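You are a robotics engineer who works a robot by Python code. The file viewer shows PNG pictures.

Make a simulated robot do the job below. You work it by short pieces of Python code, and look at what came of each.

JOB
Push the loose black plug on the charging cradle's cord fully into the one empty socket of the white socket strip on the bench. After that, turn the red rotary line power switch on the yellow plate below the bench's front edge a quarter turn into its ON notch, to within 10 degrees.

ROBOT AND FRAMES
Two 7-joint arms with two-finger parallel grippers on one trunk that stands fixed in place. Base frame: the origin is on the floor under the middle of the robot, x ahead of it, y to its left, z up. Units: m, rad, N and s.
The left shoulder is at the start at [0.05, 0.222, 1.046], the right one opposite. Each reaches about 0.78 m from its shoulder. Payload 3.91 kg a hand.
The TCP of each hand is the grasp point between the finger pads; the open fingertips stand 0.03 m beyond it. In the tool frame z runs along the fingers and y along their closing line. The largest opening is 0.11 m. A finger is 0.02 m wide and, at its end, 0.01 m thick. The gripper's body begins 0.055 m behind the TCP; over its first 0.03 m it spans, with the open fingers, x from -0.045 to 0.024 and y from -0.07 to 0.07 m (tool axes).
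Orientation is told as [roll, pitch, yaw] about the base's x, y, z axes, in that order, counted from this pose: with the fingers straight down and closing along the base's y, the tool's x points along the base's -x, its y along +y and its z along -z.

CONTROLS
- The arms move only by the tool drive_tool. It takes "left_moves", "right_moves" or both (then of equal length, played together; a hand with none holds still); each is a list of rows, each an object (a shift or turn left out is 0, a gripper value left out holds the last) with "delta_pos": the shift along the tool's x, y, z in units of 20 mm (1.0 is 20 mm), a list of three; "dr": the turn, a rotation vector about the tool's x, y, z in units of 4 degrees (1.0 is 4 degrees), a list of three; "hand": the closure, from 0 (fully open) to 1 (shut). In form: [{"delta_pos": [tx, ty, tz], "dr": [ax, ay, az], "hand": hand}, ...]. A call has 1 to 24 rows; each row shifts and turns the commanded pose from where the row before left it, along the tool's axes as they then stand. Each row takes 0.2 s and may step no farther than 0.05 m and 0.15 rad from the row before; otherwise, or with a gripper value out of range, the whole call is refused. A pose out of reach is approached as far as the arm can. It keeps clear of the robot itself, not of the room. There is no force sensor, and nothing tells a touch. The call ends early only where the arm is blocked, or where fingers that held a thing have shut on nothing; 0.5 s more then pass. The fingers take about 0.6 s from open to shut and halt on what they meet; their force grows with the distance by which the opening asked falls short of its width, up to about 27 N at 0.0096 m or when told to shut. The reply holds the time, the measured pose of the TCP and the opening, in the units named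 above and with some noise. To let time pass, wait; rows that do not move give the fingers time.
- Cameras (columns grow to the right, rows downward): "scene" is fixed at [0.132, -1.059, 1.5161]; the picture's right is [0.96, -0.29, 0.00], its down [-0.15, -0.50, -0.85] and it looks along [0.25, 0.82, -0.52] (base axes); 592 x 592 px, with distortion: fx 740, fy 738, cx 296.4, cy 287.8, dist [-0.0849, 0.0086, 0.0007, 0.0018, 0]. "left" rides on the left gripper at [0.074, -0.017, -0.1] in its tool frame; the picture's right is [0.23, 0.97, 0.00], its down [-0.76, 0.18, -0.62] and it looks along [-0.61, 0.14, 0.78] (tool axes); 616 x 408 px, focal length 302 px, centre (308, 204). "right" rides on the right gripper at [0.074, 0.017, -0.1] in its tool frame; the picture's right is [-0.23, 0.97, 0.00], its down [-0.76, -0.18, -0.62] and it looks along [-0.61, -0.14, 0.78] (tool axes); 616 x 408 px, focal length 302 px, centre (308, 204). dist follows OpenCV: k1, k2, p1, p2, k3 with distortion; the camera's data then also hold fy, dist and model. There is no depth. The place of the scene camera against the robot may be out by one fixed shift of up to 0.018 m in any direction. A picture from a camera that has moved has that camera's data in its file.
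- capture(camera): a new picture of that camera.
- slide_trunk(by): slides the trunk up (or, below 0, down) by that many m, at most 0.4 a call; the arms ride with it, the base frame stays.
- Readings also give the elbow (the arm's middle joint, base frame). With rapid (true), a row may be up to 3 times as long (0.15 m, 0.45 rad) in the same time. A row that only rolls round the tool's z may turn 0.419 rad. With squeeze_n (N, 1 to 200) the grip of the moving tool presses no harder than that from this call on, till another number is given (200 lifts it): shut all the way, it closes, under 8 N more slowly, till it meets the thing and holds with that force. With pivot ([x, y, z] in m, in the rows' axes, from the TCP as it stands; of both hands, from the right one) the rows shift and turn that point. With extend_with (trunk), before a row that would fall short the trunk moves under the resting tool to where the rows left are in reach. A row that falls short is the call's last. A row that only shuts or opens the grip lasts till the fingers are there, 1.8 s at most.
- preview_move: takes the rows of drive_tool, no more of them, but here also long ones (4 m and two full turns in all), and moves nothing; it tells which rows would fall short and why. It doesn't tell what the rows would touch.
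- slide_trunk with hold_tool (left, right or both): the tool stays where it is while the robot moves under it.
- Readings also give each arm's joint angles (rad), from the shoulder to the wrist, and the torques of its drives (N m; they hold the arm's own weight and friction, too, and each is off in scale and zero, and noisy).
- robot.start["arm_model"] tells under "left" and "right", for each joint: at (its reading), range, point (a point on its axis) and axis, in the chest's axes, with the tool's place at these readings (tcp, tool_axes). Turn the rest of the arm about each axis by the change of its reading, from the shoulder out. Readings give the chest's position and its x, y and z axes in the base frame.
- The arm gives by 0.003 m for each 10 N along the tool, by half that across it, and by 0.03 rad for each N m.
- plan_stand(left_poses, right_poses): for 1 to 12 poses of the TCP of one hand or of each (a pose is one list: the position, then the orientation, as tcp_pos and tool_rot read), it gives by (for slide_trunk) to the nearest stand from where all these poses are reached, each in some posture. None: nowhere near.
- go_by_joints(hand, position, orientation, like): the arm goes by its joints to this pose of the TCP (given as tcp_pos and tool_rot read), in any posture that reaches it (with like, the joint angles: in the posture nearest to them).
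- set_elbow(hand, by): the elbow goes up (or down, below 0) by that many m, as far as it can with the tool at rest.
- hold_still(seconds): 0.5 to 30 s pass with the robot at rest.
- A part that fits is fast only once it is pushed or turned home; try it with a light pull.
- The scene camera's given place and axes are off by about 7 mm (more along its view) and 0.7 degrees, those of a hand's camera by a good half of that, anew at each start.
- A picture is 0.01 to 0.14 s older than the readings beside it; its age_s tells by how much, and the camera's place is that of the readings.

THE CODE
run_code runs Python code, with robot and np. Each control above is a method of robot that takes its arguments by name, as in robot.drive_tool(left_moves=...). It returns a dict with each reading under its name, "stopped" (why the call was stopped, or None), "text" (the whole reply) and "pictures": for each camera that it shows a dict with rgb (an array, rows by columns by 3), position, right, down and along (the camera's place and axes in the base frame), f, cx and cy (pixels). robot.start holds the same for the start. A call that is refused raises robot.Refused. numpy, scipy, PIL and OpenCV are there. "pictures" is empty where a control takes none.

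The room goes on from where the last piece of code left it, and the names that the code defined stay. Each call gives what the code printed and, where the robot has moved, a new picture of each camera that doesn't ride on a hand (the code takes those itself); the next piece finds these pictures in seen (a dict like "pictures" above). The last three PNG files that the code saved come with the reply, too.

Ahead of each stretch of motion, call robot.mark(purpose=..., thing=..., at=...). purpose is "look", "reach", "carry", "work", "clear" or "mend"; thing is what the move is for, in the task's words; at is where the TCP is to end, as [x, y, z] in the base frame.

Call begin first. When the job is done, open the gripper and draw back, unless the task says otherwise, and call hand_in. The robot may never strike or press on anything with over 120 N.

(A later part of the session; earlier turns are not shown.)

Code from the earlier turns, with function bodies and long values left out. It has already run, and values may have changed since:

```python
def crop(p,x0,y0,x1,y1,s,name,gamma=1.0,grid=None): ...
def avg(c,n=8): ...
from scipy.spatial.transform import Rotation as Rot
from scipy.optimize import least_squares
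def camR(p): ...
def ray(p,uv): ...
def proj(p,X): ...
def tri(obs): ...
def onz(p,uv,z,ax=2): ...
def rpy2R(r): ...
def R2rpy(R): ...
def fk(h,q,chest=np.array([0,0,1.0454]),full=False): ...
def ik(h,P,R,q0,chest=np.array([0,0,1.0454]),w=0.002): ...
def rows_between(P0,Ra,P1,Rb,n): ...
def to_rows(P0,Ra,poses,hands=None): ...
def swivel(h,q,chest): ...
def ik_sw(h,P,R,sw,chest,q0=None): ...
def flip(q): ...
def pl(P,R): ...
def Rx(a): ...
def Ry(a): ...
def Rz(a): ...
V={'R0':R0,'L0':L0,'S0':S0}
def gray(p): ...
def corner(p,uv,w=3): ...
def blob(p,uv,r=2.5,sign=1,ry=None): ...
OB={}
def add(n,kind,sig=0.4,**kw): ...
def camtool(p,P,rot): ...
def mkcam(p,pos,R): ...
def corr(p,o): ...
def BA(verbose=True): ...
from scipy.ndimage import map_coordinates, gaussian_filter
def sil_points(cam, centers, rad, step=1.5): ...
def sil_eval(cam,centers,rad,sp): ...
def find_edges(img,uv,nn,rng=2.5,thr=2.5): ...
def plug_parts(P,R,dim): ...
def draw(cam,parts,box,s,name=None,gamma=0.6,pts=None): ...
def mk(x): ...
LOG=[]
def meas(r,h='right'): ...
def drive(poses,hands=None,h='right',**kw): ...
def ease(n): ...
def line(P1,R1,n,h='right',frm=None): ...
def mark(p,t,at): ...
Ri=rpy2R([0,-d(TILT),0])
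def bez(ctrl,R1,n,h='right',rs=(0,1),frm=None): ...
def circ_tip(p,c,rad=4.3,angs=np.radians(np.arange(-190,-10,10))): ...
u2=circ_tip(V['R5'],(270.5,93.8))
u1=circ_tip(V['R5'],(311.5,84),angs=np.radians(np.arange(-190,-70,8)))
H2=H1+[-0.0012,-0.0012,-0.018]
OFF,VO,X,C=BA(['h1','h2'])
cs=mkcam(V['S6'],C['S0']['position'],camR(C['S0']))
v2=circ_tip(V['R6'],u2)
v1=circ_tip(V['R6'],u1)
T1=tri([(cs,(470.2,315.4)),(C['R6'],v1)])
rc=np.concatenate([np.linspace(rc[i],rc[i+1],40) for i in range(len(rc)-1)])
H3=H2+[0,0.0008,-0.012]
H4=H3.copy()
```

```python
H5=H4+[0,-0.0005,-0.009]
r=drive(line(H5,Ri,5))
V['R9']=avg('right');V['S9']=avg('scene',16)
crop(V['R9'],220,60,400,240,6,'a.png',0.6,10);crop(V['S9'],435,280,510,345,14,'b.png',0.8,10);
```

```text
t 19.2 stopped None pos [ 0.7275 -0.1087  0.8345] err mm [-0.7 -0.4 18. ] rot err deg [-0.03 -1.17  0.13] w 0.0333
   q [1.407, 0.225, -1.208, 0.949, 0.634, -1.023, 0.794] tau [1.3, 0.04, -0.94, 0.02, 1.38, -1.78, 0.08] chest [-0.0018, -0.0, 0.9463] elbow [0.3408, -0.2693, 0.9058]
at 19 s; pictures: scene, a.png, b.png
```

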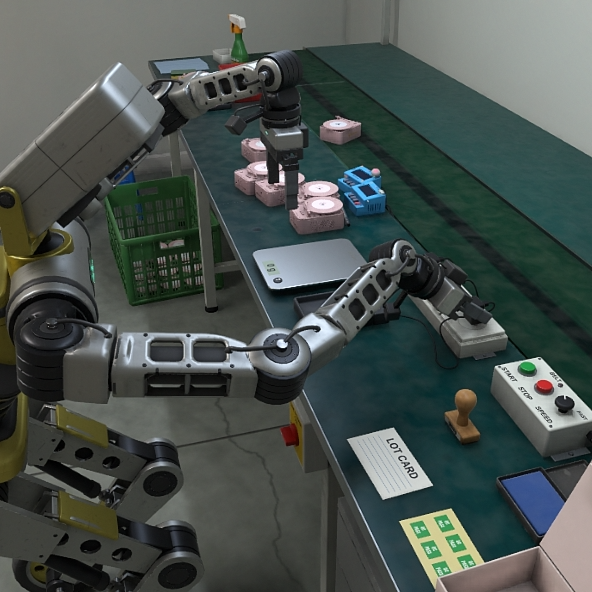

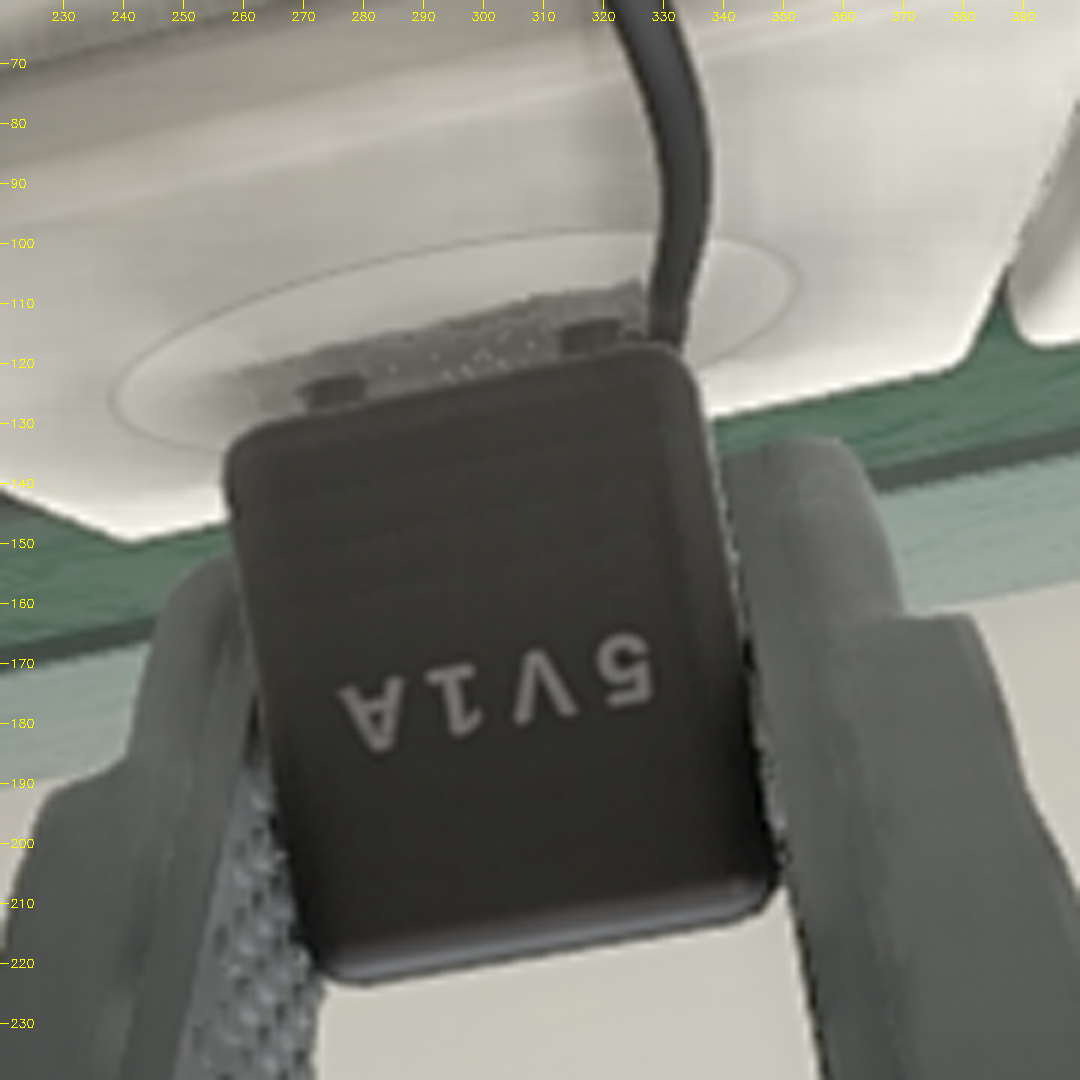

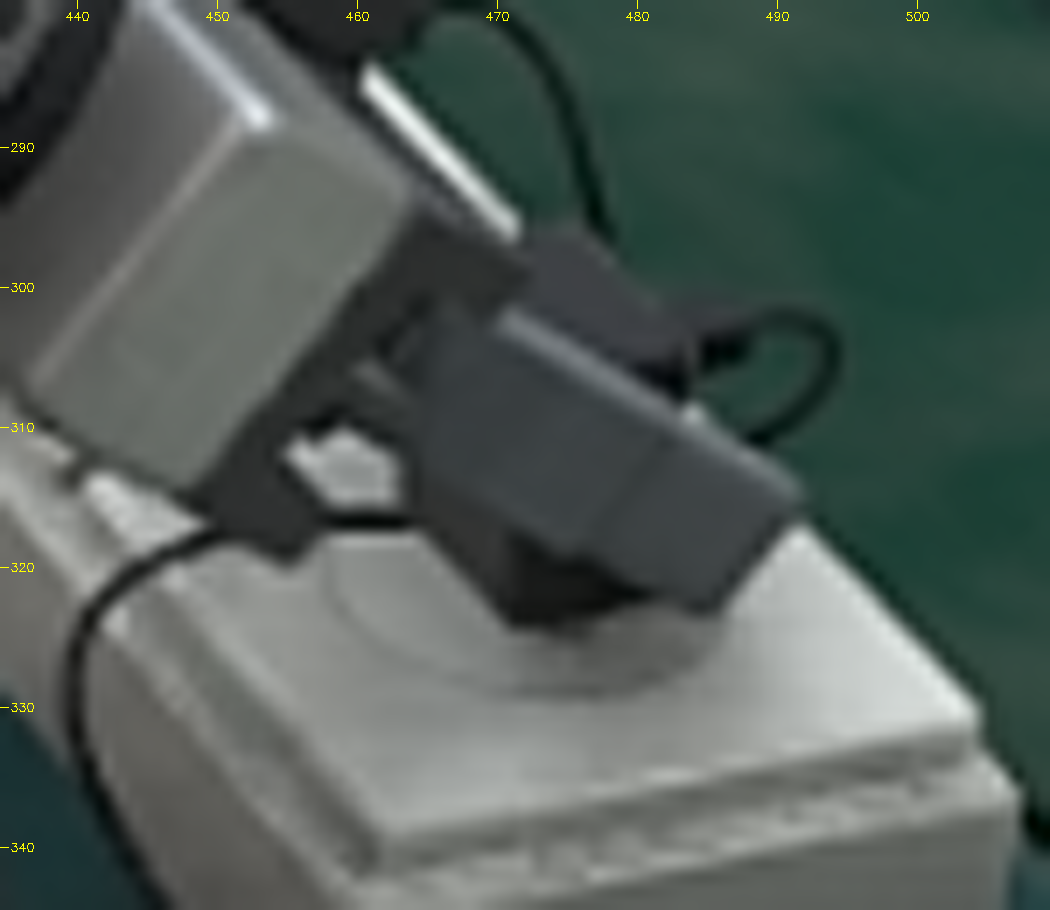

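```python
def Jac(q,pt=None,ch=np.array([0,0,0.9454])):
    P,R=fk('right',q,ch); J=np.zeros((6,7))
    for i in range(7):
        q2=np.array(q,float);q2[i]+=1e-5;P2,R2=fk('right',q2,ch);J[:3,i]=(P2-P)/1e-5;J[3:,i]=Rot.from_matrix(R2@R.T).as_rotvec()/1e-5
    return J
tau0=(np.array(LOG[3]['right_joint torques'])+np.array(LOG[2]['right_joint torques']))/2
def force(r,t0=None):
    J=Jac(r['right_joint angles']); dt=np.array(r['right_joint torques'])-(tau0 if t0 is None else t0); w=1/np.array([.5,.5,.3,.3,.1,.1,.05])
    F=np.linalg.lstsq(J[:3].T*w[:,None],-dt*w,rcond=None)[0]; return np.round(F,1),np.round(J[:3].T@F+dt,2)
for r in LOG[4:]: print(force(r))
# plug bottom edge & plate in the right pictures
for k in ['R6','R7','R8','R9']:
    c=corr(V[k],OFF['R']); g=gray(V[k])
    # circle fit
    a=np.radians(np.arange(0,360,5)); x=np.r_[(X['h1']+X['h2'])/2,0.026]
    def cp(x): return proj(c,x[:3]+x[3]*np.stack([np.cos(a),np.sin(a),0*a],1))
    for it in range(4):
        uv=cp(x); t=np.roll(uv,-1,0)-np.roll(uv,1,0); t/=np.linalg.norm(t,axis=1)[:,None]; nn=np.stack([t[:,1],-t[:,0]],1)
        s=np.arange(-5,5.01,0.125); xy=uv[:,None]+nn[:,None]*s[None,:,None]; pr=map_coordinates(g,[xy[...,1],xy[...,0]],order=3)
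        val=(pr[:,:-24]+pr[:,24:])/2-pr[:,12:-12]; kk=val.argmax(1); ok=(pr.min(1)>80)&(val.max(1)>5); e=uv+nn*s[12:-12][kk][:,None]
        if k=='R6':
            sol=least_squares(lambda x:np.r_[((cp(x)-e)*nn).sum(1)[ok],(proj(c,x[:3]+np.array([[0,.0095,0],[0,-.0095,0]]))-[(312.15,72.25),(270.4,82.3)]).ravel()*3],x,loss='cauchy',f_scale=0.3,x_scale=1e-3);x=sol.x;RAD=x[3]
        else:
            x[3]=RAD; sol=least_squares(lambda y:((cp(np.r_[y,RAD])-e)*nn).sum(1)[ok],x[:3],loss='cauchy',f_scale=0.3,x_scale=1e-3);x[:3]=sol.x
    e,ok=find_edges(V[k]['rgb'],np.array([(266,129.5),(295,123),(305,120.7)]),np.array([[0,1.]]*3))
    print(k,x,np.median(abs(sol.fun)),'gap',[round((onz(c,u,x[0]-0.0092,0)[2]-x[2])*1000,1) for u in e],'cord',[np.round((onz(c,u,x[0]-0.011,0)-x[:3])*1000,1) for u in [(330.7,115)]])
crop(V['R9'],295,85,365,140,16,'a.png',0.6,10);crop(V['R8'],295,85,365,140,16,'b.png',0.6,10);
```

```text
(array([-3.4, -0.2,  3.7]), array([-0.81,  0.27,  0.35,  0.33, -0.06,  0.01, -0.  ]))
(array([-2.2, -0.7, 13.9]), array([-1.85, -1.  ,  1.2 ,  0.16, -0.22, -0.07,  0.01]))
(array([ 2. ,  0.6, 22.4]), array([-3.76, -0.71,  1.98,  0.87, -0.41, -0.07,  0.05]))
R6 [ 0.7355 -0.1075  0.7999  0.025 ] 0.004948570252955574 gap [np.float64(22.9), np.float64(22.9), np.float64(23.0)] cord [array([-11. ,  14.3,  23. ])]
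R7 [ 0.7356 -0.1078  0.7998  0.025 ] 0.11815492048349019 gap [np.float64(13.1), np.float64(13.2), np.float64(13.3)] cord [array([-11. ,  15.2,  13.8])]
R8 [ 0.7357 -0.1088  0.8001  0.025 ] 0.11814085341833891 gap [np.float64(5.5), np.float64(5.6), np.float64(5.6)] cord [array([-11. ,  15.5,   5.8])]
R9 [ 0.7353 -0.1087  0.8003  0.025 ] 0.12100741122368967 gap [np.float64(3.9), np.float64(4.1), np.float64(4.1)] cord [array([-11. ,  15.4,   4.2])]
at 19 s; pictures: a.png, b.png
```

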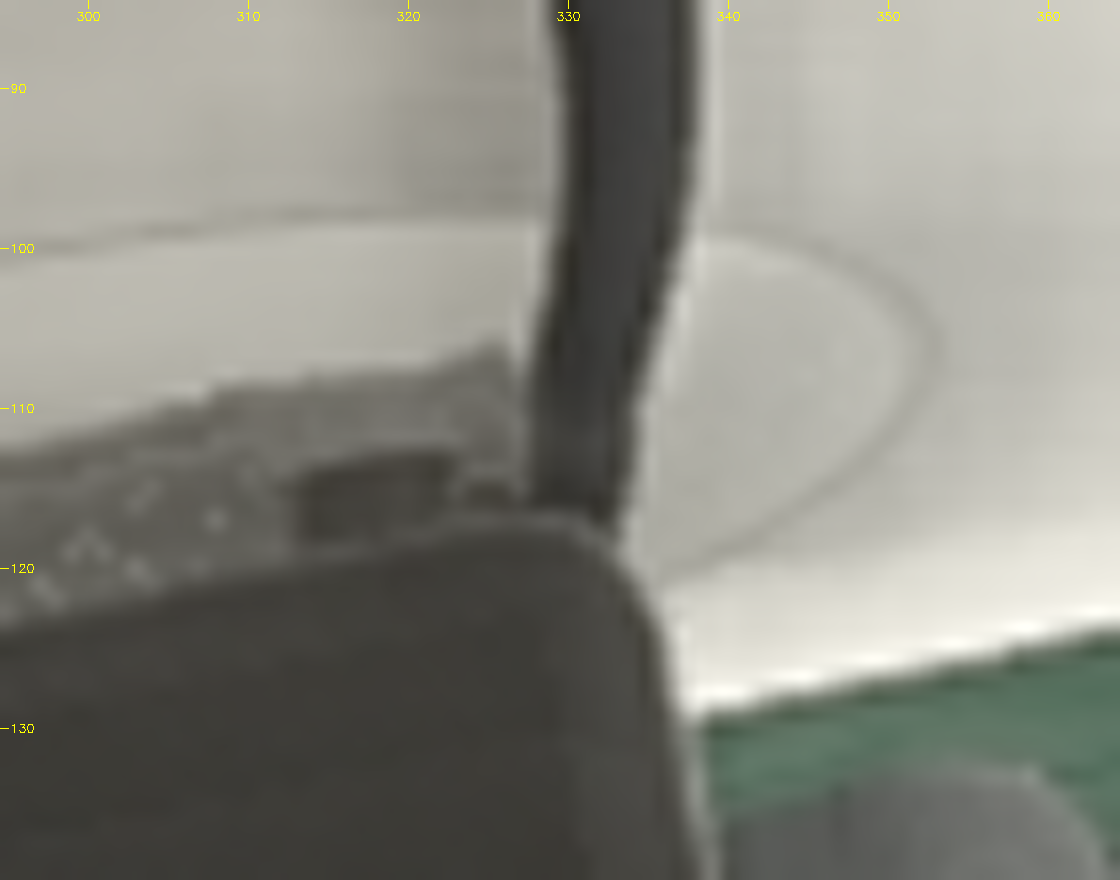

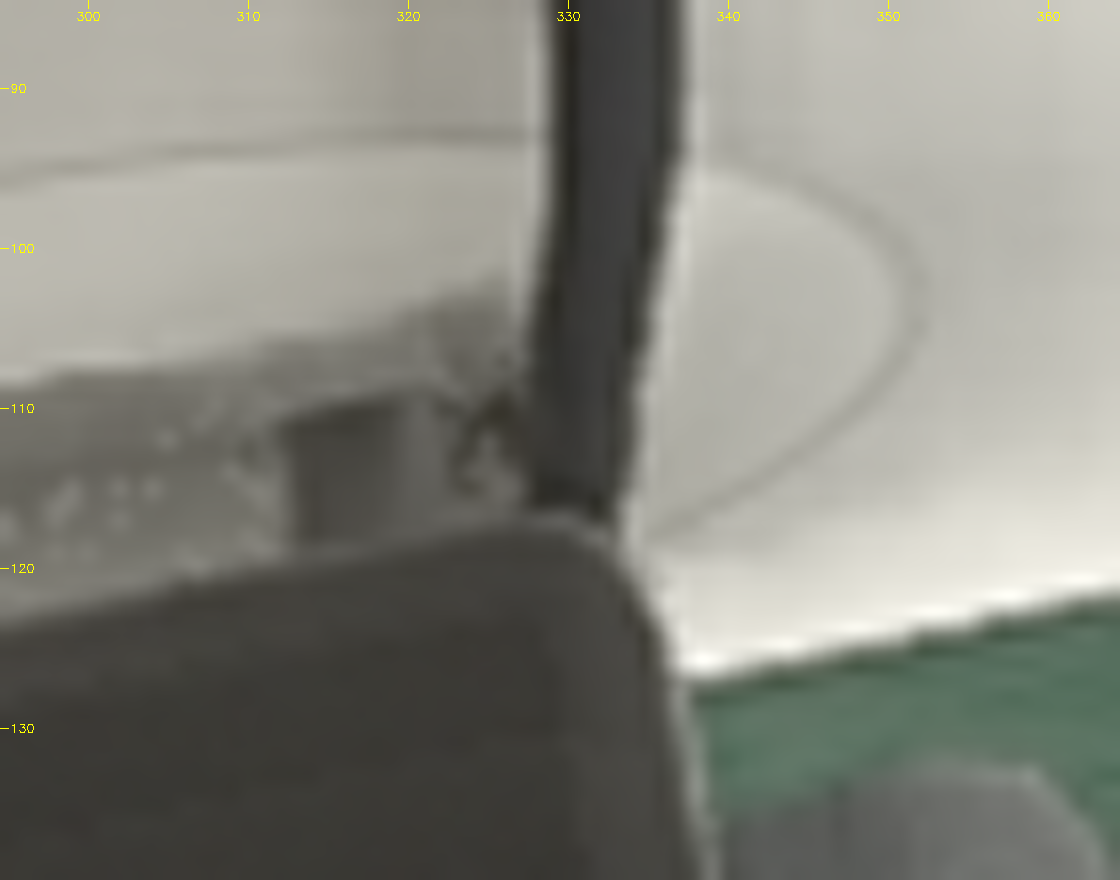

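```python
def gap(p):
    c=corr(p,OFF['R']); g=gray(p); a=np.radians(np.arange(0,360,5)); x=np.array([0.7355,-0.1083,0.800])
    def cp(x): return proj(c,x[:3]+RAD*np.stack([np.cos(a),np.sin(a),0*a],1))
    for it in range(4):
        uv=cp(x); t=np.roll(uv,-1,0)-np.roll(uv,1,0); t/=np.linalg.norm(t,axis=1)[:,None]; nn=np.stack([t[:,1],-t[:,0]],1)
        s=np.arange(-5,5.01,0.125); xy=uv[:,None]+nn[:,None]*s[None,:,None]; pr=map_coordinates(g,[xy[...,1],xy[...,0]],order=3)
        val=(pr[:,:-24]+pr[:,24:])/2-pr[:,12:-12]; kk=val.argmax(1); ok=(pr.min(1)>80)&(val.max(1)>5); e=uv+nn*s[12:-12][kk][:,None]
        sol=least_squares(lambda y:((cp(y)-e)*nn).sum(1)[ok],x,loss='cauchy',f_scale=0.3,x_scale=1e-3);x=sol.x
    e,ok=find_edges(p['rgb'],np.array([(266,129.5),(295,123),(305,120.7)]),np.array([[0,1.]]*3),5)
    print('socket',x,round(np.median(abs(sol.fun)),2),'edge',e[:,1],'gap mm',[round(float(onz(c,u,x[0]-0.0092,0)[2]-x[2])*1000,1) for u in e])
H6=H5+[0,0,-0.008]
r=drive(line(H6,Ry(1.2)@Ri,5)); print(force(r))
V['R10']=avg('right');V['S10']=avg('scene',16);gap(V['R10'])
crop(V['R10'],220,60,400,240,6,'a.png',0.6,10);crop(V['S10'],435,280,510,345,14,'b.png',0.8,10);
```

```text
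t 20.5 stopped None pos [ 0.7278 -0.1091  0.8303] err mm [-0.4 -0.8 21.8] rot err deg [ 0.66 -2.14  0.34] w 0.0334
   q [1.398, 0.225, -1.201, 0.942, 0.637, -1.012, 0.789] tau [-4.52, -1.34, -2.61, -1.32, 2.03, -3.34, -0.14] chest [-0.0023, -0.0, 0.9463] elbow [0.3437, -0.2681, 0.9013]
(array([ 7.8,  2. , 29.4]), array([-4.08, -2.57,  2.4 ,  0.48, -0.57, -0.18, -0.17]))
socket [ 0.7366 -0.1061  0.8004] 0.12 edge [129.75  124.    117.575] gap mm [0.8, 1.1, -0.5]
at 21 s; pictures: scene, a.png, b.png
```

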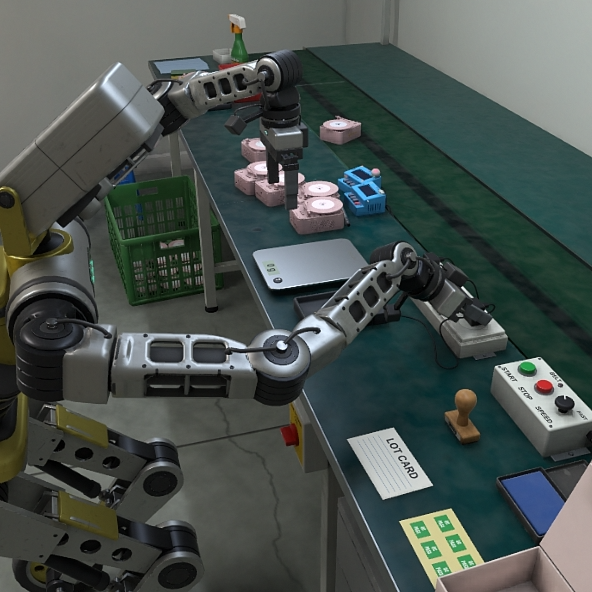

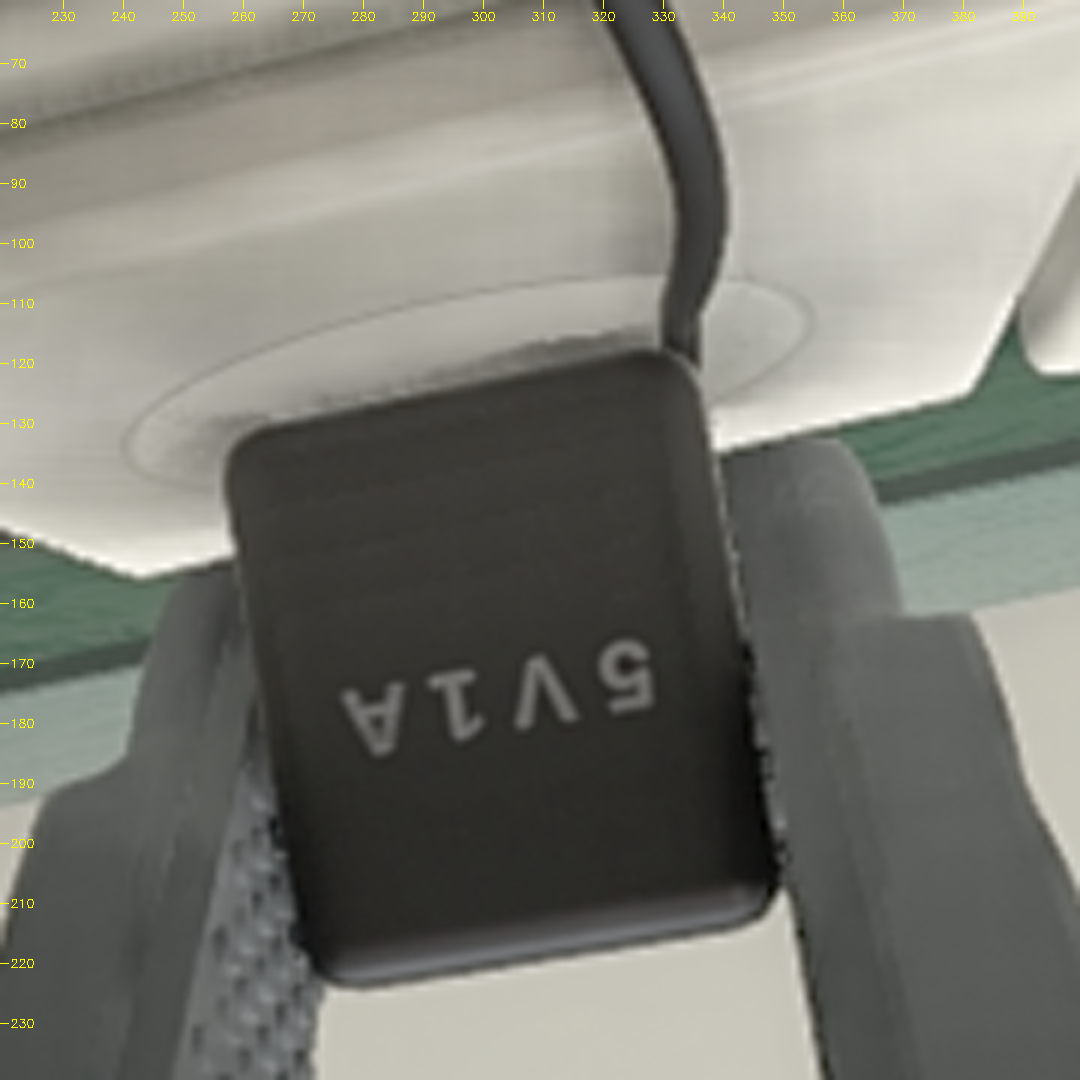

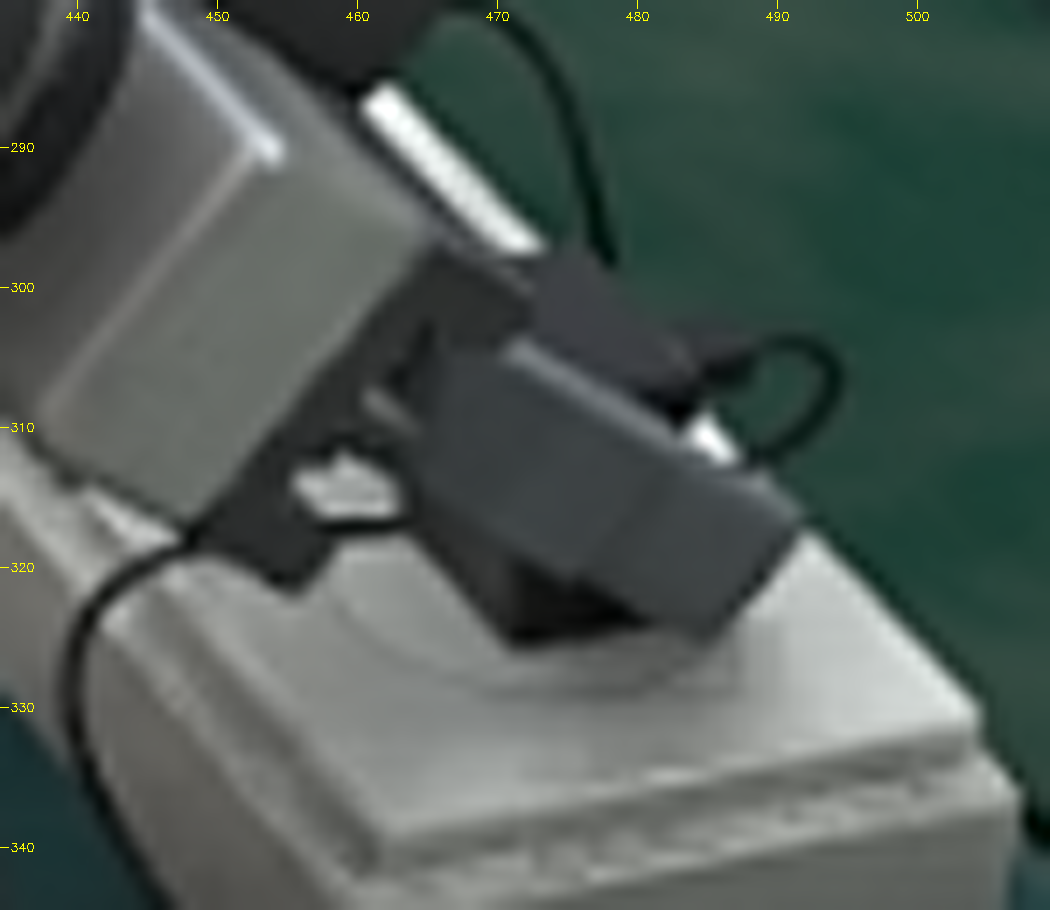

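```python
H7=H6+[0.001,0,-0.006]
r=drive(line(H7,Ry(1.8)@Ri,4)); print(force(r))
V['R11']=avg('right');V['S11']=avg('scene',16);gap(V['R11'])
crop(V['R11'],230,20,616,240,4,'a.png',0.6,10);crop(V['S11'],435,280,510,345,14,'b.png',0.8,10);
```

```text
t 21.8 stopped None pos [ 0.7277 -0.1092  0.8257] err mm [-1.5 -0.9 23.2] rot err deg [ 0.88 -2.18  0.14] w 0.0337
   q [1.395, 0.218, -1.199, 0.925, 0.642, -1.009, 0.784] tau [-3.84, -0.25, -2.32, -1.62, 1.86, -3.49, -0.05] chest [-0.0024, -0.0009, 0.9475] elbow [0.3384, -0.2679, 0.9016]
(array([ 8.8,  3.3, 28.4]), array([-3.88, -2.27,  2.36,  0.47, -0.53, -0.16, -0.08]))
socket [ 0.7353 -0.1078  0.8001] 0.12 edge [131.125 123.5   121.45 ] gap mm [-3.6, -3.9, -3.8]
at 22 s; pictures: scene, a.png, b.png
```

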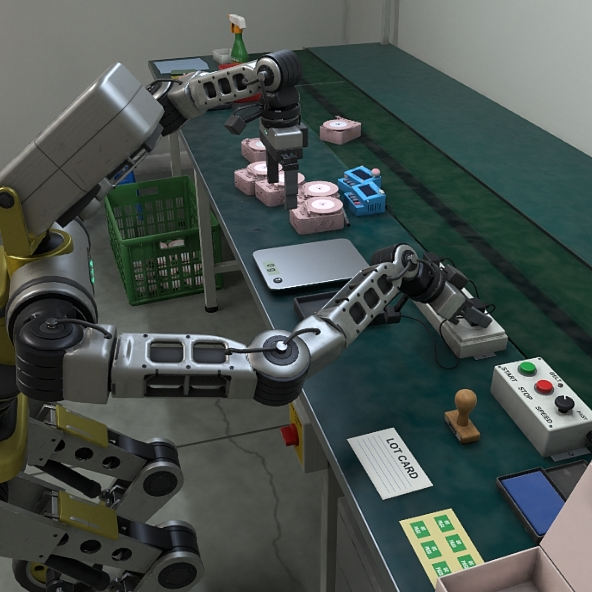

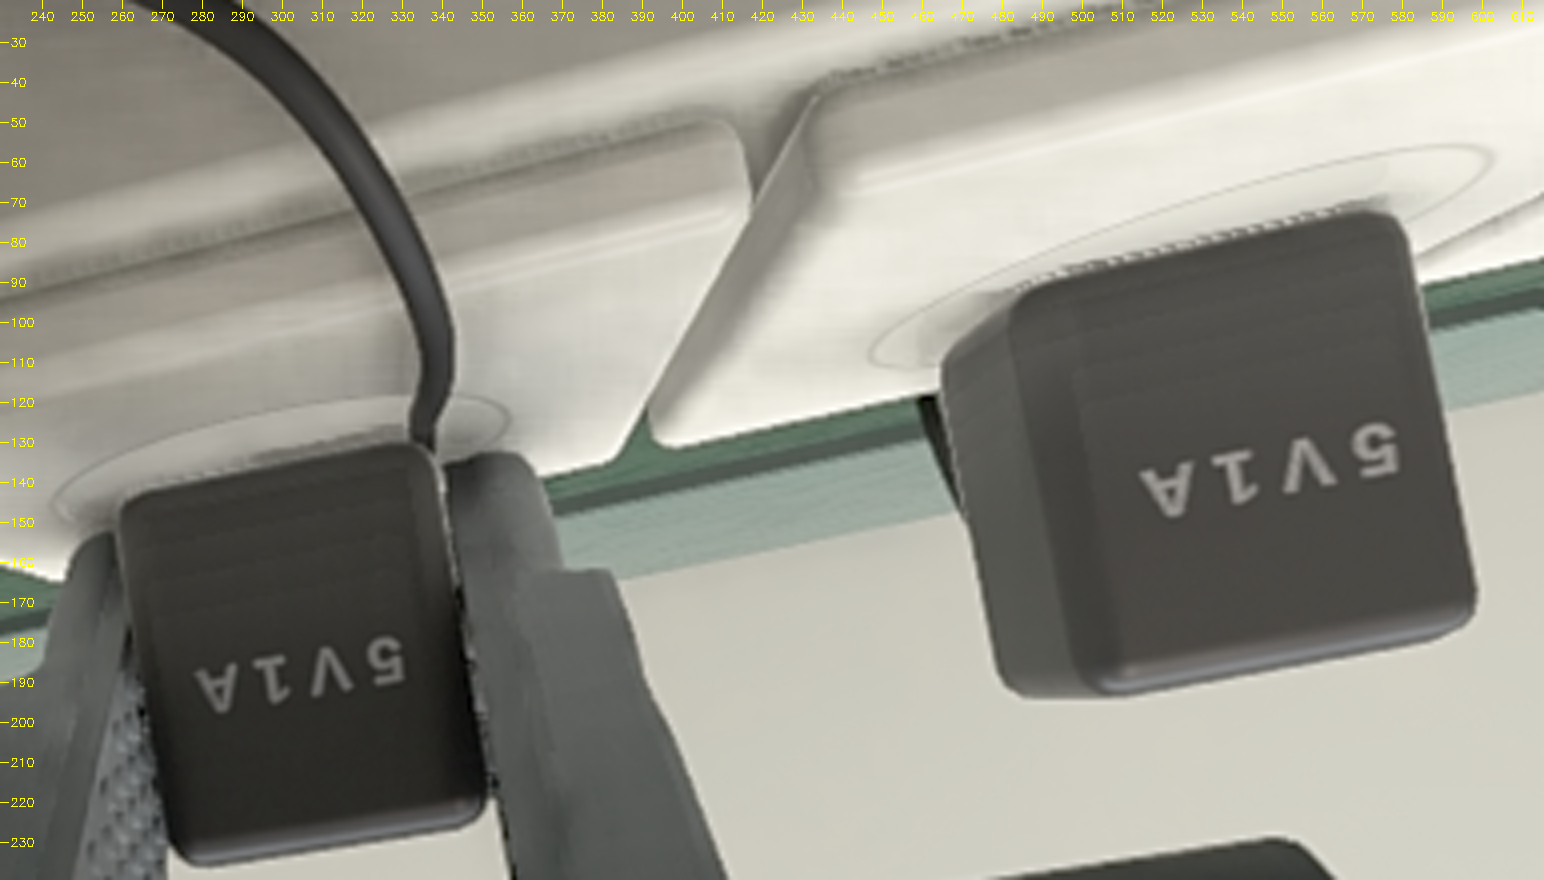

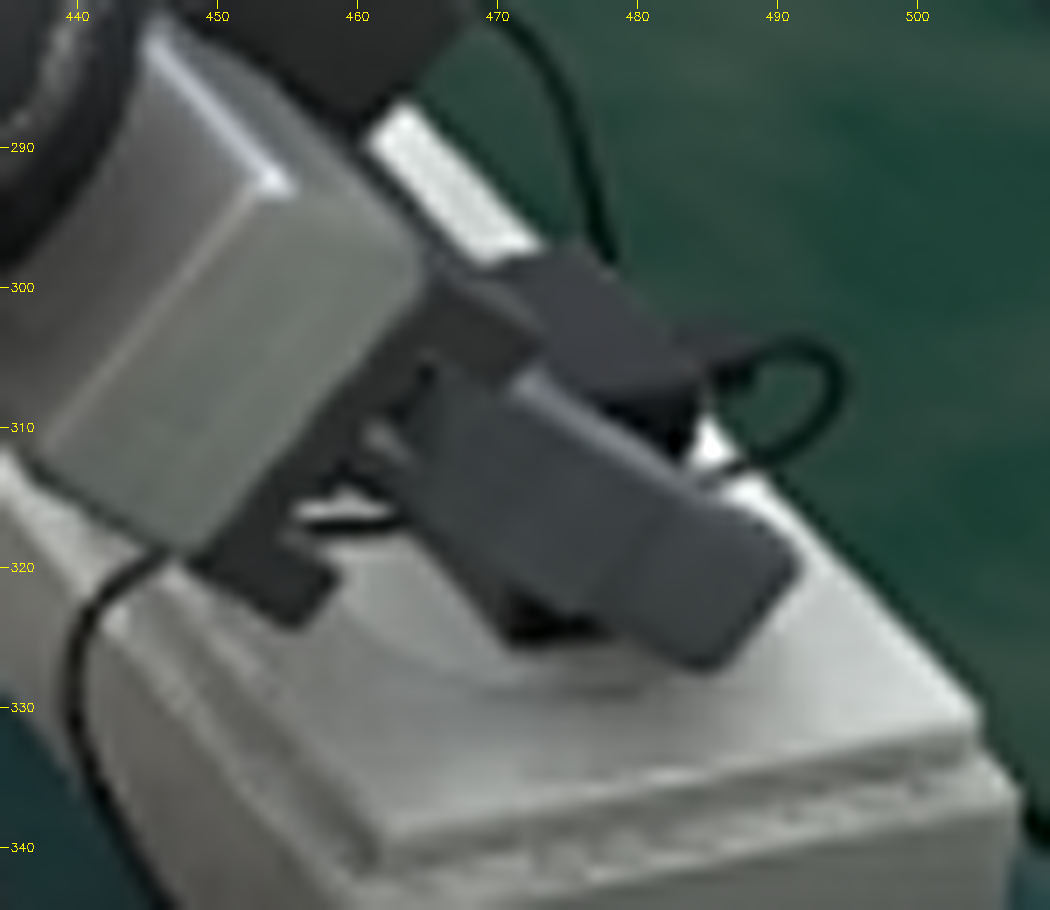

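```python
def fitcirc(p,c,x):
    g=gray(p); a=np.radians(np.arange(0,360,4))
    def cp(x): return proj(c,x[:3]+RAD*np.stack([np.cos(a),np.sin(a),0*a],1))
    for it in range(4):
        uv=cp(x); t=np.roll(uv,-1,0)-np.roll(uv,1,0); t/=np.linalg.norm(t,axis=1)[:,None]; nn=np.stack([t[:,1],-t[:,0]],1)
        s=np.arange(-5,5.01,0.125); xy=uv[:,None]+nn[:,None]*s[None,:,None]; pr=map_coordinates(g,[xy[...,1],xy[...,0]],order=3)
        val=(pr[:,:-24]+pr[:,24:])/2-pr[:,12:-12]; kk=val.argmax(1); ok=(pr.min(1)>80)&(val.max(1)>4); e=uv+nn*s[12:-12][kk][:,None]
        sol=least_squares(lambda y:((cp(y)-e)*nn).sum(1)[ok],x,loss='cauchy',f_scale=0.3,x_scale=1e-3);x=sol.x
    return x
def seat(p):
    c=corr(p,OFF['R']); g=gray(p)
    for n,y in [('mine',-0.1078),('neighbour',-0.0218)]:
        x=fitcirc(p,c,np.array([0.7355,y,0.800]))
        out=[]
        for z0,dx in [(0.0005,-0.009),(0.040,-0.0087)]:
            hs=[]
            for dy in [-0.011,-0.005,0,0.005,0.011]:
                zs=z0+np.arange(-0.003,0.00301,0.00005); uv=proj(c,x+np.stack([dx+0*zs,dy+0*zs,zs],1)); pr=map_coordinates(np.log(g+5),[uv[:,1],uv[:,0]],order=3)
                hs.append(zs[np.argmax(abs(pr[8:]-pr[:-8]))+4]*1000)
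            out.append(np.round(hs,2))
        ys,zs=np.meshgrid(np.arange(-0.013,0.013,0.0002),np.arange(0.014,0.029,0.0002)); uv=proj(c,x+np.stack([-0.011+0*ys.ravel(),ys.ravel(),zs.ravel()],1)); pr=map_coordinates(g,[uv[:,1],uv[:,0]],order=1); w=np.clip(pr-np.median(pr)-15,0,None)
        print(n,x,'bottom',out[0],'top',out[1],'label y,z',np.round([(w*ys.ravel()).sum()/w.sum()*1000,(w*zs.ravel()).sum()/w.sum()*1000],2))
for k in ['R9','R10','R11']: print(k);seat(V[k])
```

```text
R9
mine [ 0.7353 -0.1087  0.8003] bottom [-0.2  -0.25 -0.3  -0.35  1.8 ] top [42.75 42.   42.8  42.8  42.8 ] label y,z [ 0.23 25.21]
neighbour [ 0.7362 -0.0204  0.8001] bottom [-0.55 -0.65 -0.65 -0.55 -0.6 ] top [40.   40.   40.05 40.   40.  ] label y,z [ 1.45 21.79]
R10
mine [ 0.7366 -0.1061  0.8004] bottom [1.   1.1  1.25 1.3  1.45] top [40.4  40.55 40.6  40.75 40.85] label y,z [-0.23 22.4 ]
neighbour [ 0.7375 -0.0177  0.8003] bottom [ 0.35  0.4   0.3   0.3  -0.55] top [39.95 40.   39.95 40.   39.95] label y,z [ 1.38 21.81]
R11
mine [ 0.7353 -0.1078  0.8001] bottom [1.1  1.2  1.4  1.4  1.55] top [40.7  40.8  40.95 41.05 41.2 ] label y,z [-0.25 22.73]
neighbour [ 0.7354 -0.0192  0.8001] bottom [0.4  0.35 0.35 0.3  0.3 ] top [39.95 40.   40.   40.   40.  ] label y,z [ 1.46 21.91]
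at 22 s; pictures: none, as the robot has not moved
```

```python
H8=np.array([0.7282,-0.1083,0.8305])
mark('work','plug in the socket, light pull',H8)
p1=line(H7+[0,0.0007,0],Rx(-1.1)@Ry(1.8)@Ri,2)
r=drive(p1+line(H8,Ri,6,frm=p1[-1])); print(force(r))
V['R12']=avg('right');V['S12']=avg('scene',16);seat(V['R12'])
crop(V['R12'],230,20,616,240,4,'a.png',0.6,10);crop(V['S12'],435,280,510,345,14,'b.png',0.8,10);
```

```text
t 23.7 stopped None pos [ 0.7293 -0.1095  0.8272] err mm [ 1.1 -1.2 -3.3] rot err deg [-0.14  0.38  0.05] w 0.0332
   q [1.403, 0.215, -1.197, 0.932, 0.642, -1.035, 0.773] tau [27.44, -1.17, 3.81, 3.44, -0.62, 2.0, -0.03] chest [0.0016, -0.002, 0.9456] elbow [0.3407, -0.2701, 0.9009]
(array([-0.8, -1.9, -7.1]), array([ 2.06,  0.02, -1.05, -0.6 ,  0.2 ,  0.02, -0.06]))
mine [ 0.7362 -0.1079  0.7998] bottom [0.05 0.1  0.2  0.1  1.7 ] top [41.9  41.9  42.   42.1  42.15] label y,z [-0.4  23.92]
neighbour [ 0.7361 -0.0194  0.7998] bottom [ 0.35  0.3   0.3  -0.6  -0.7 ] top [39.95 39.95 40.   40.   39.95] label y,z [ 1.47 21.84]
at 24 s; pictures: scene, a.png, b.png
```

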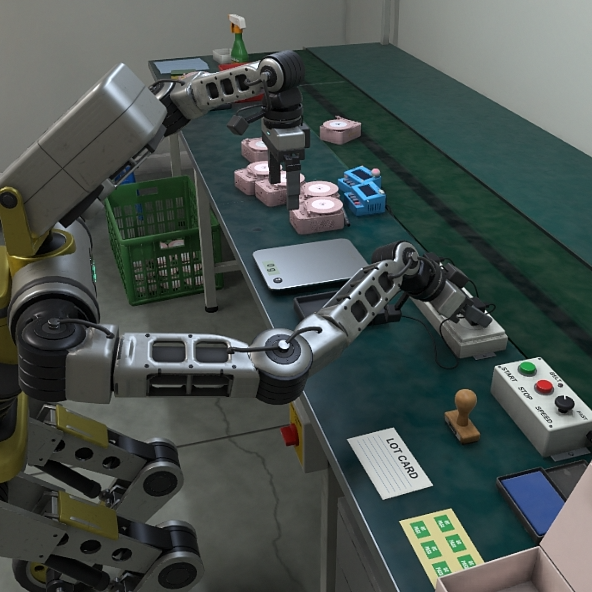

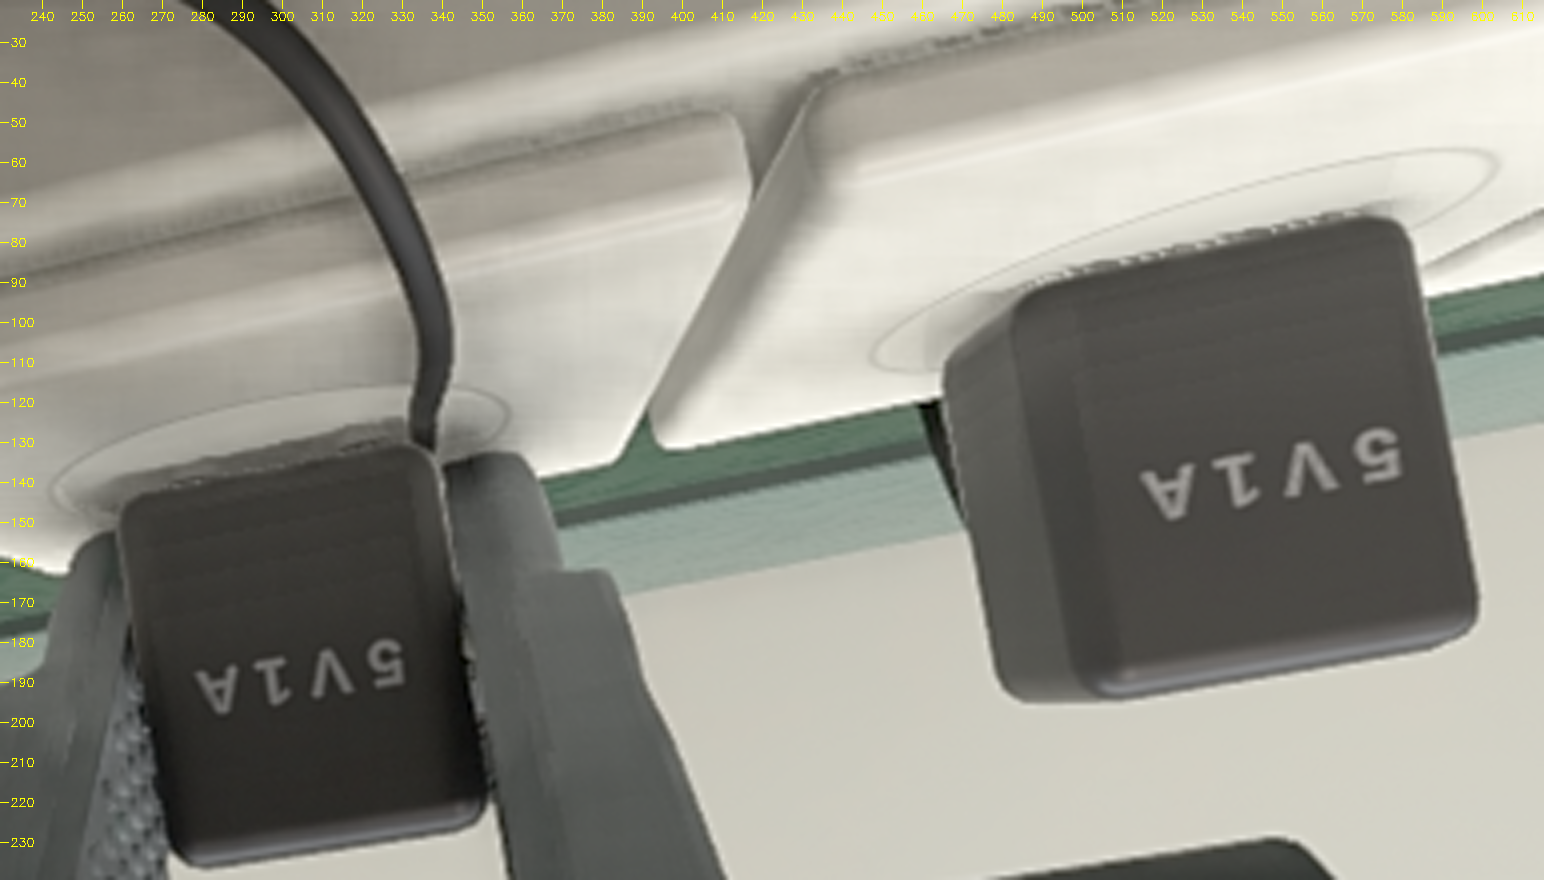

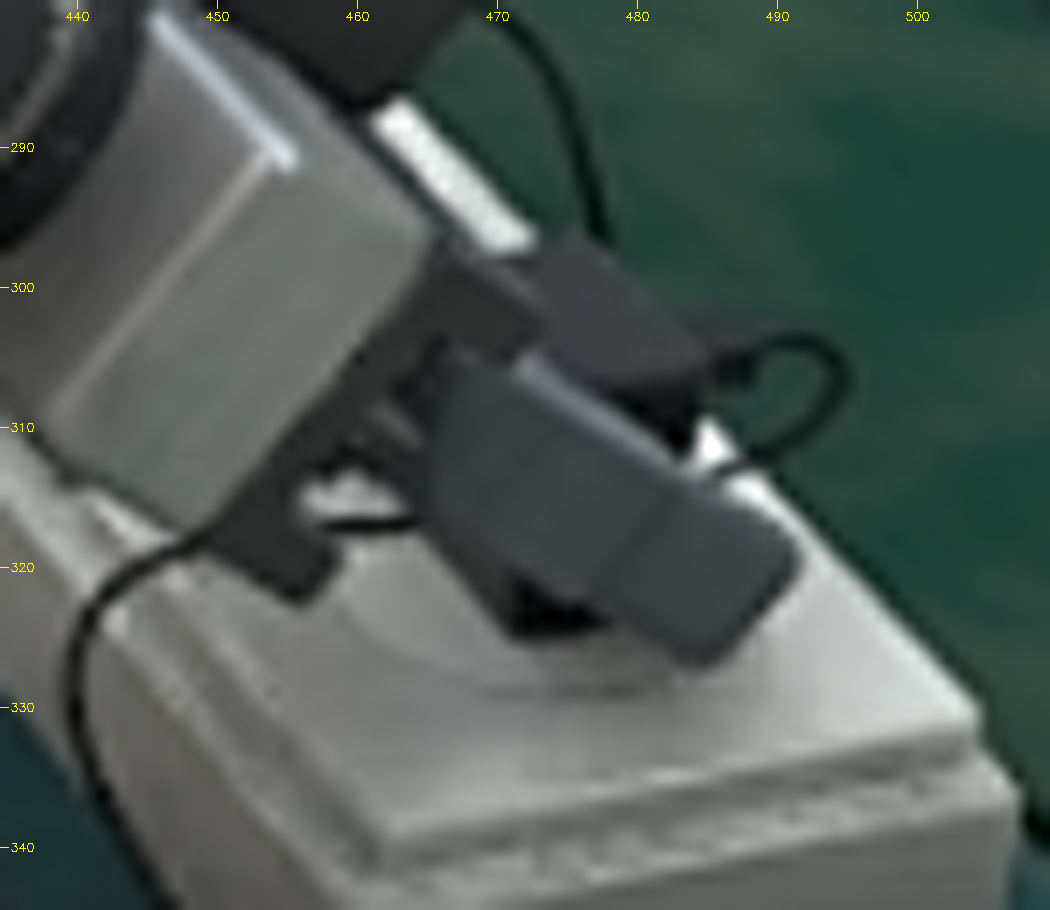

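```python
TOP=np.array([0.7203,-0.1078,0.8663])
mark('work','plug, press home from its top',TOP)
a=(np.array([0.7285,-0.1083,0.8280]),Ri)
p=[a,a]+line(TOP+[0,0,0.008],Ri,5,frm=a)
r=drive(p,[0.6,0.58]+[None]*5)
V['R13']=avg('right');V['S13']=avg('scene',16);seat(V['R13'])
crop(V['R13'],200,0,616,240,3.5,'a.png',0.6,10);crop(V['S13'],435,275,510,345,14,'b.png',0.8,10);
```

```text
t 25.6 stopped None pos [ 0.7205 -0.1087  0.8754] err mm [ 0.2 -0.9  1.1] rot err deg [-0.28 -0.14  0.21] w 0.0463
   q [1.482, 0.239, -1.199, 0.99, 0.695, -1.117, 0.768] tau [20.28, 0.43, 2.89, 2.01, -0.25, 0.85, 0.05] chest [-0.0004, -0.0003, 0.9458] elbow [0.344, -0.2762, 0.9242]
mine [ 0.735  -0.1078  0.799 ] bottom [ 2.85  3.    3.05 -1.15  3.15] top [42.7  42.8  42.05 42.15 42.2 ] label y,z [-0.11 24.  ]
neighbour [ 0.7365 -0.0188  0.7981] bottom [-2.3 -2.3 -2.3 -2.3 -2.3] top [39.75 39.7  39.7  39.7  42.25] label y,z [ 1.66 21.49]
at 26 s; pictures: scene, a.png, b.png
```

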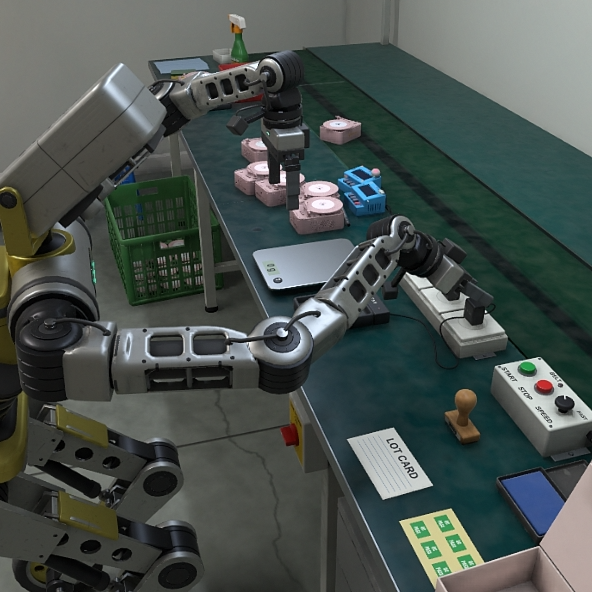

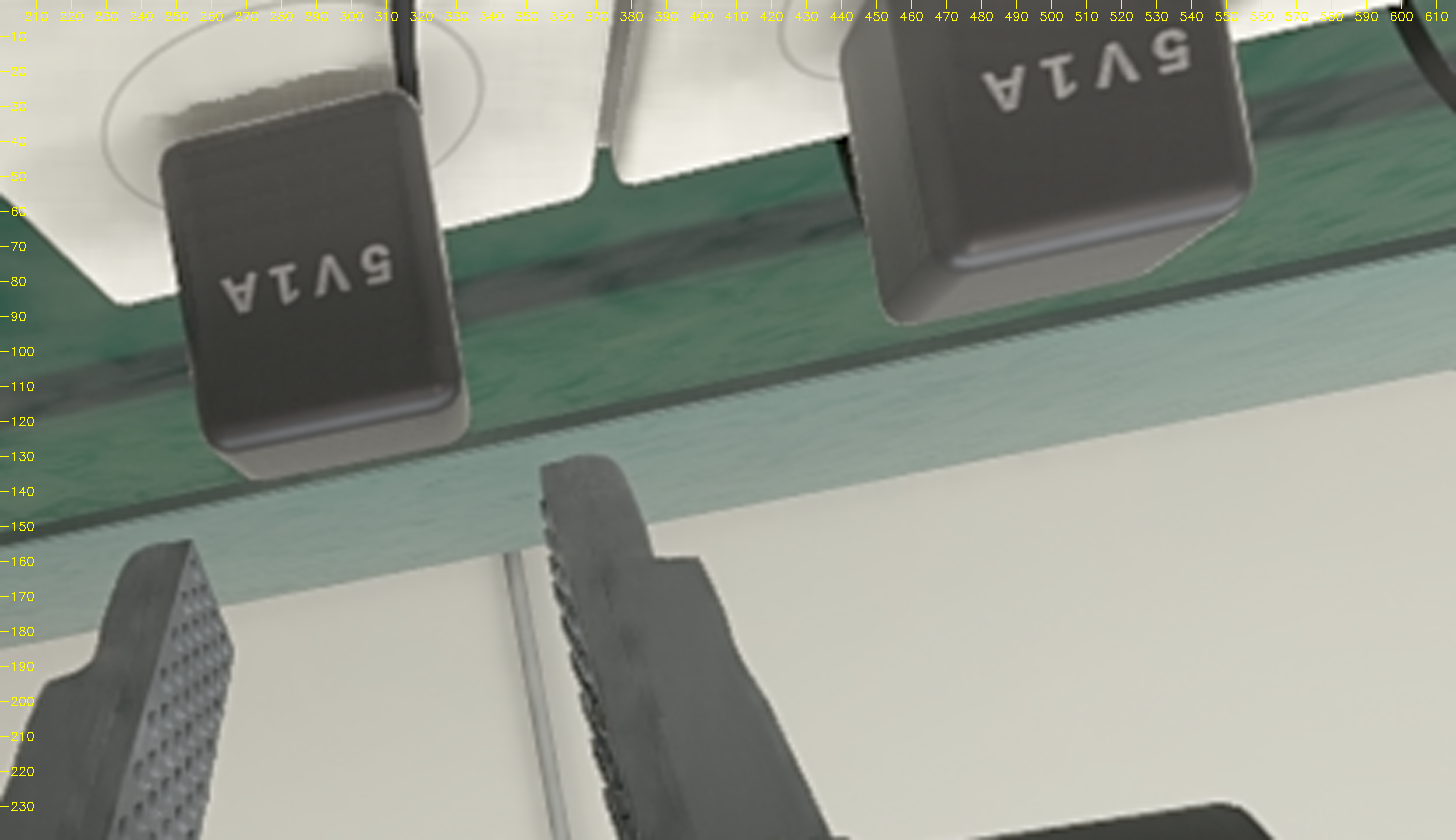

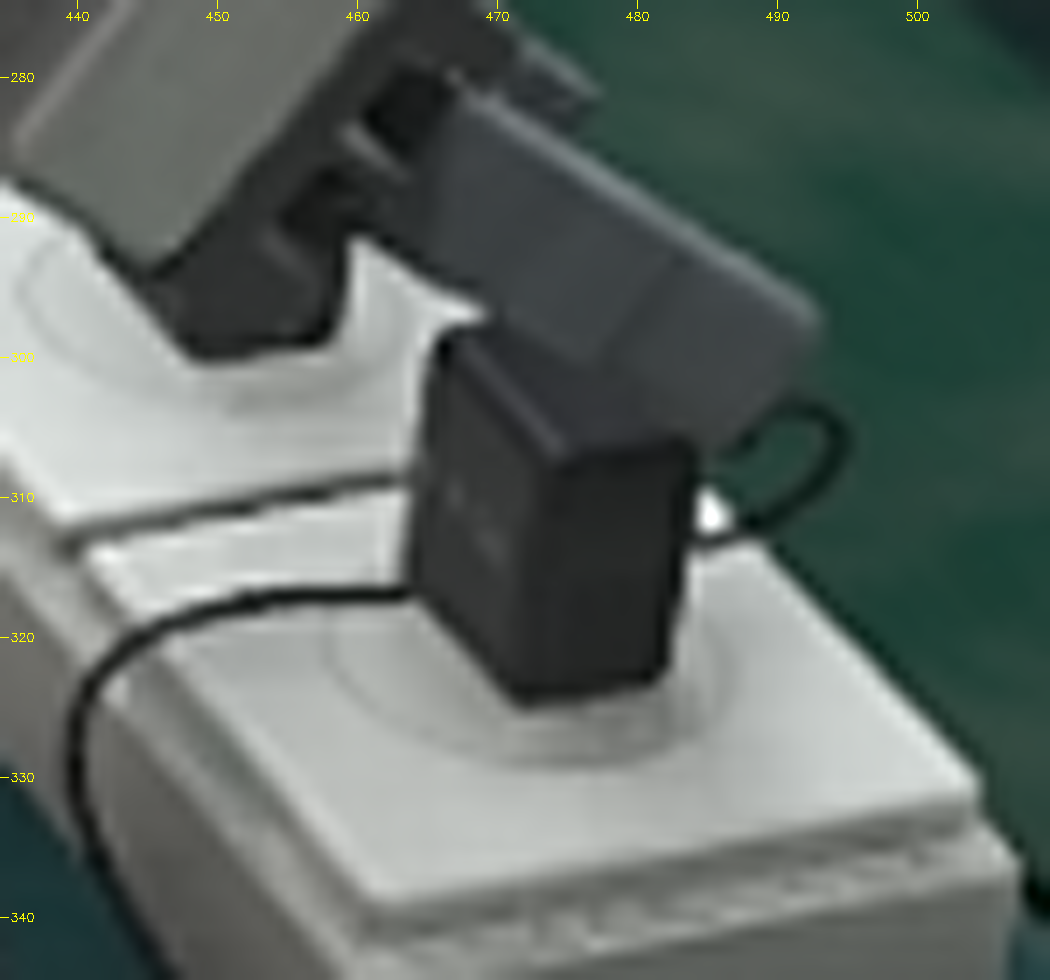

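```python
T0=TOP+[0,0.0005,0]
zs=[0.007,0.005,0.002,-0.002,-0.008,-0.015,-0.022,-0.027,-0.031]
r=drive([(T0+[0,0,z],Ri) for z in zs],[0.87]+[None]*8); print(force(r))
V['R14']=avg('right');V['S14']=avg('scene',16);seat(V['R14'])
crop(V['R14'],200,0,616,240,3.5,'a.png',0.6,10);crop(V['S14'],435,275,510,345,14,'b.png',0.8,10);
```

```text
t 27.6 stopped None pos [ 0.7185 -0.1035  0.8638] err mm [-1.8  3.8 28.5] rot err deg [ 0.71 -3.81  0.16] w 0.0142
   q [1.429, 0.258, -1.197, 1.045, 0.613, -1.061, 0.836] tau [-13.93, 0.24, -5.19, -2.78, 3.25, -6.18, -0.08] chest [-0.0025, -0.0002, 0.9472] elbow [0.3416, -0.2806, 0.9141]
(array([19.9,  8.6, 39.2]), array([-6.4 , -4.02,  3.65,  0.51, -0.76, -0.28, -0.11]))
mine [ 0.7351 -0.1076  0.799 ] bottom [ 0.25  0.4   0.5  -0.6   1.  ] top [40.1  42.15 40.25 40.45 40.7 ] label y,z [-0.68 21.78]
neighbour [ 0.7353 -0.0191  0.799 ] bottom [ 0.15  1.8   3.3  -2.3  -2.3 ] top [40.05 40.   40.   40.   40.05] label y,z [ 1.25 21.47]
at 28 s; pictures: scene, a.png, b.png
```

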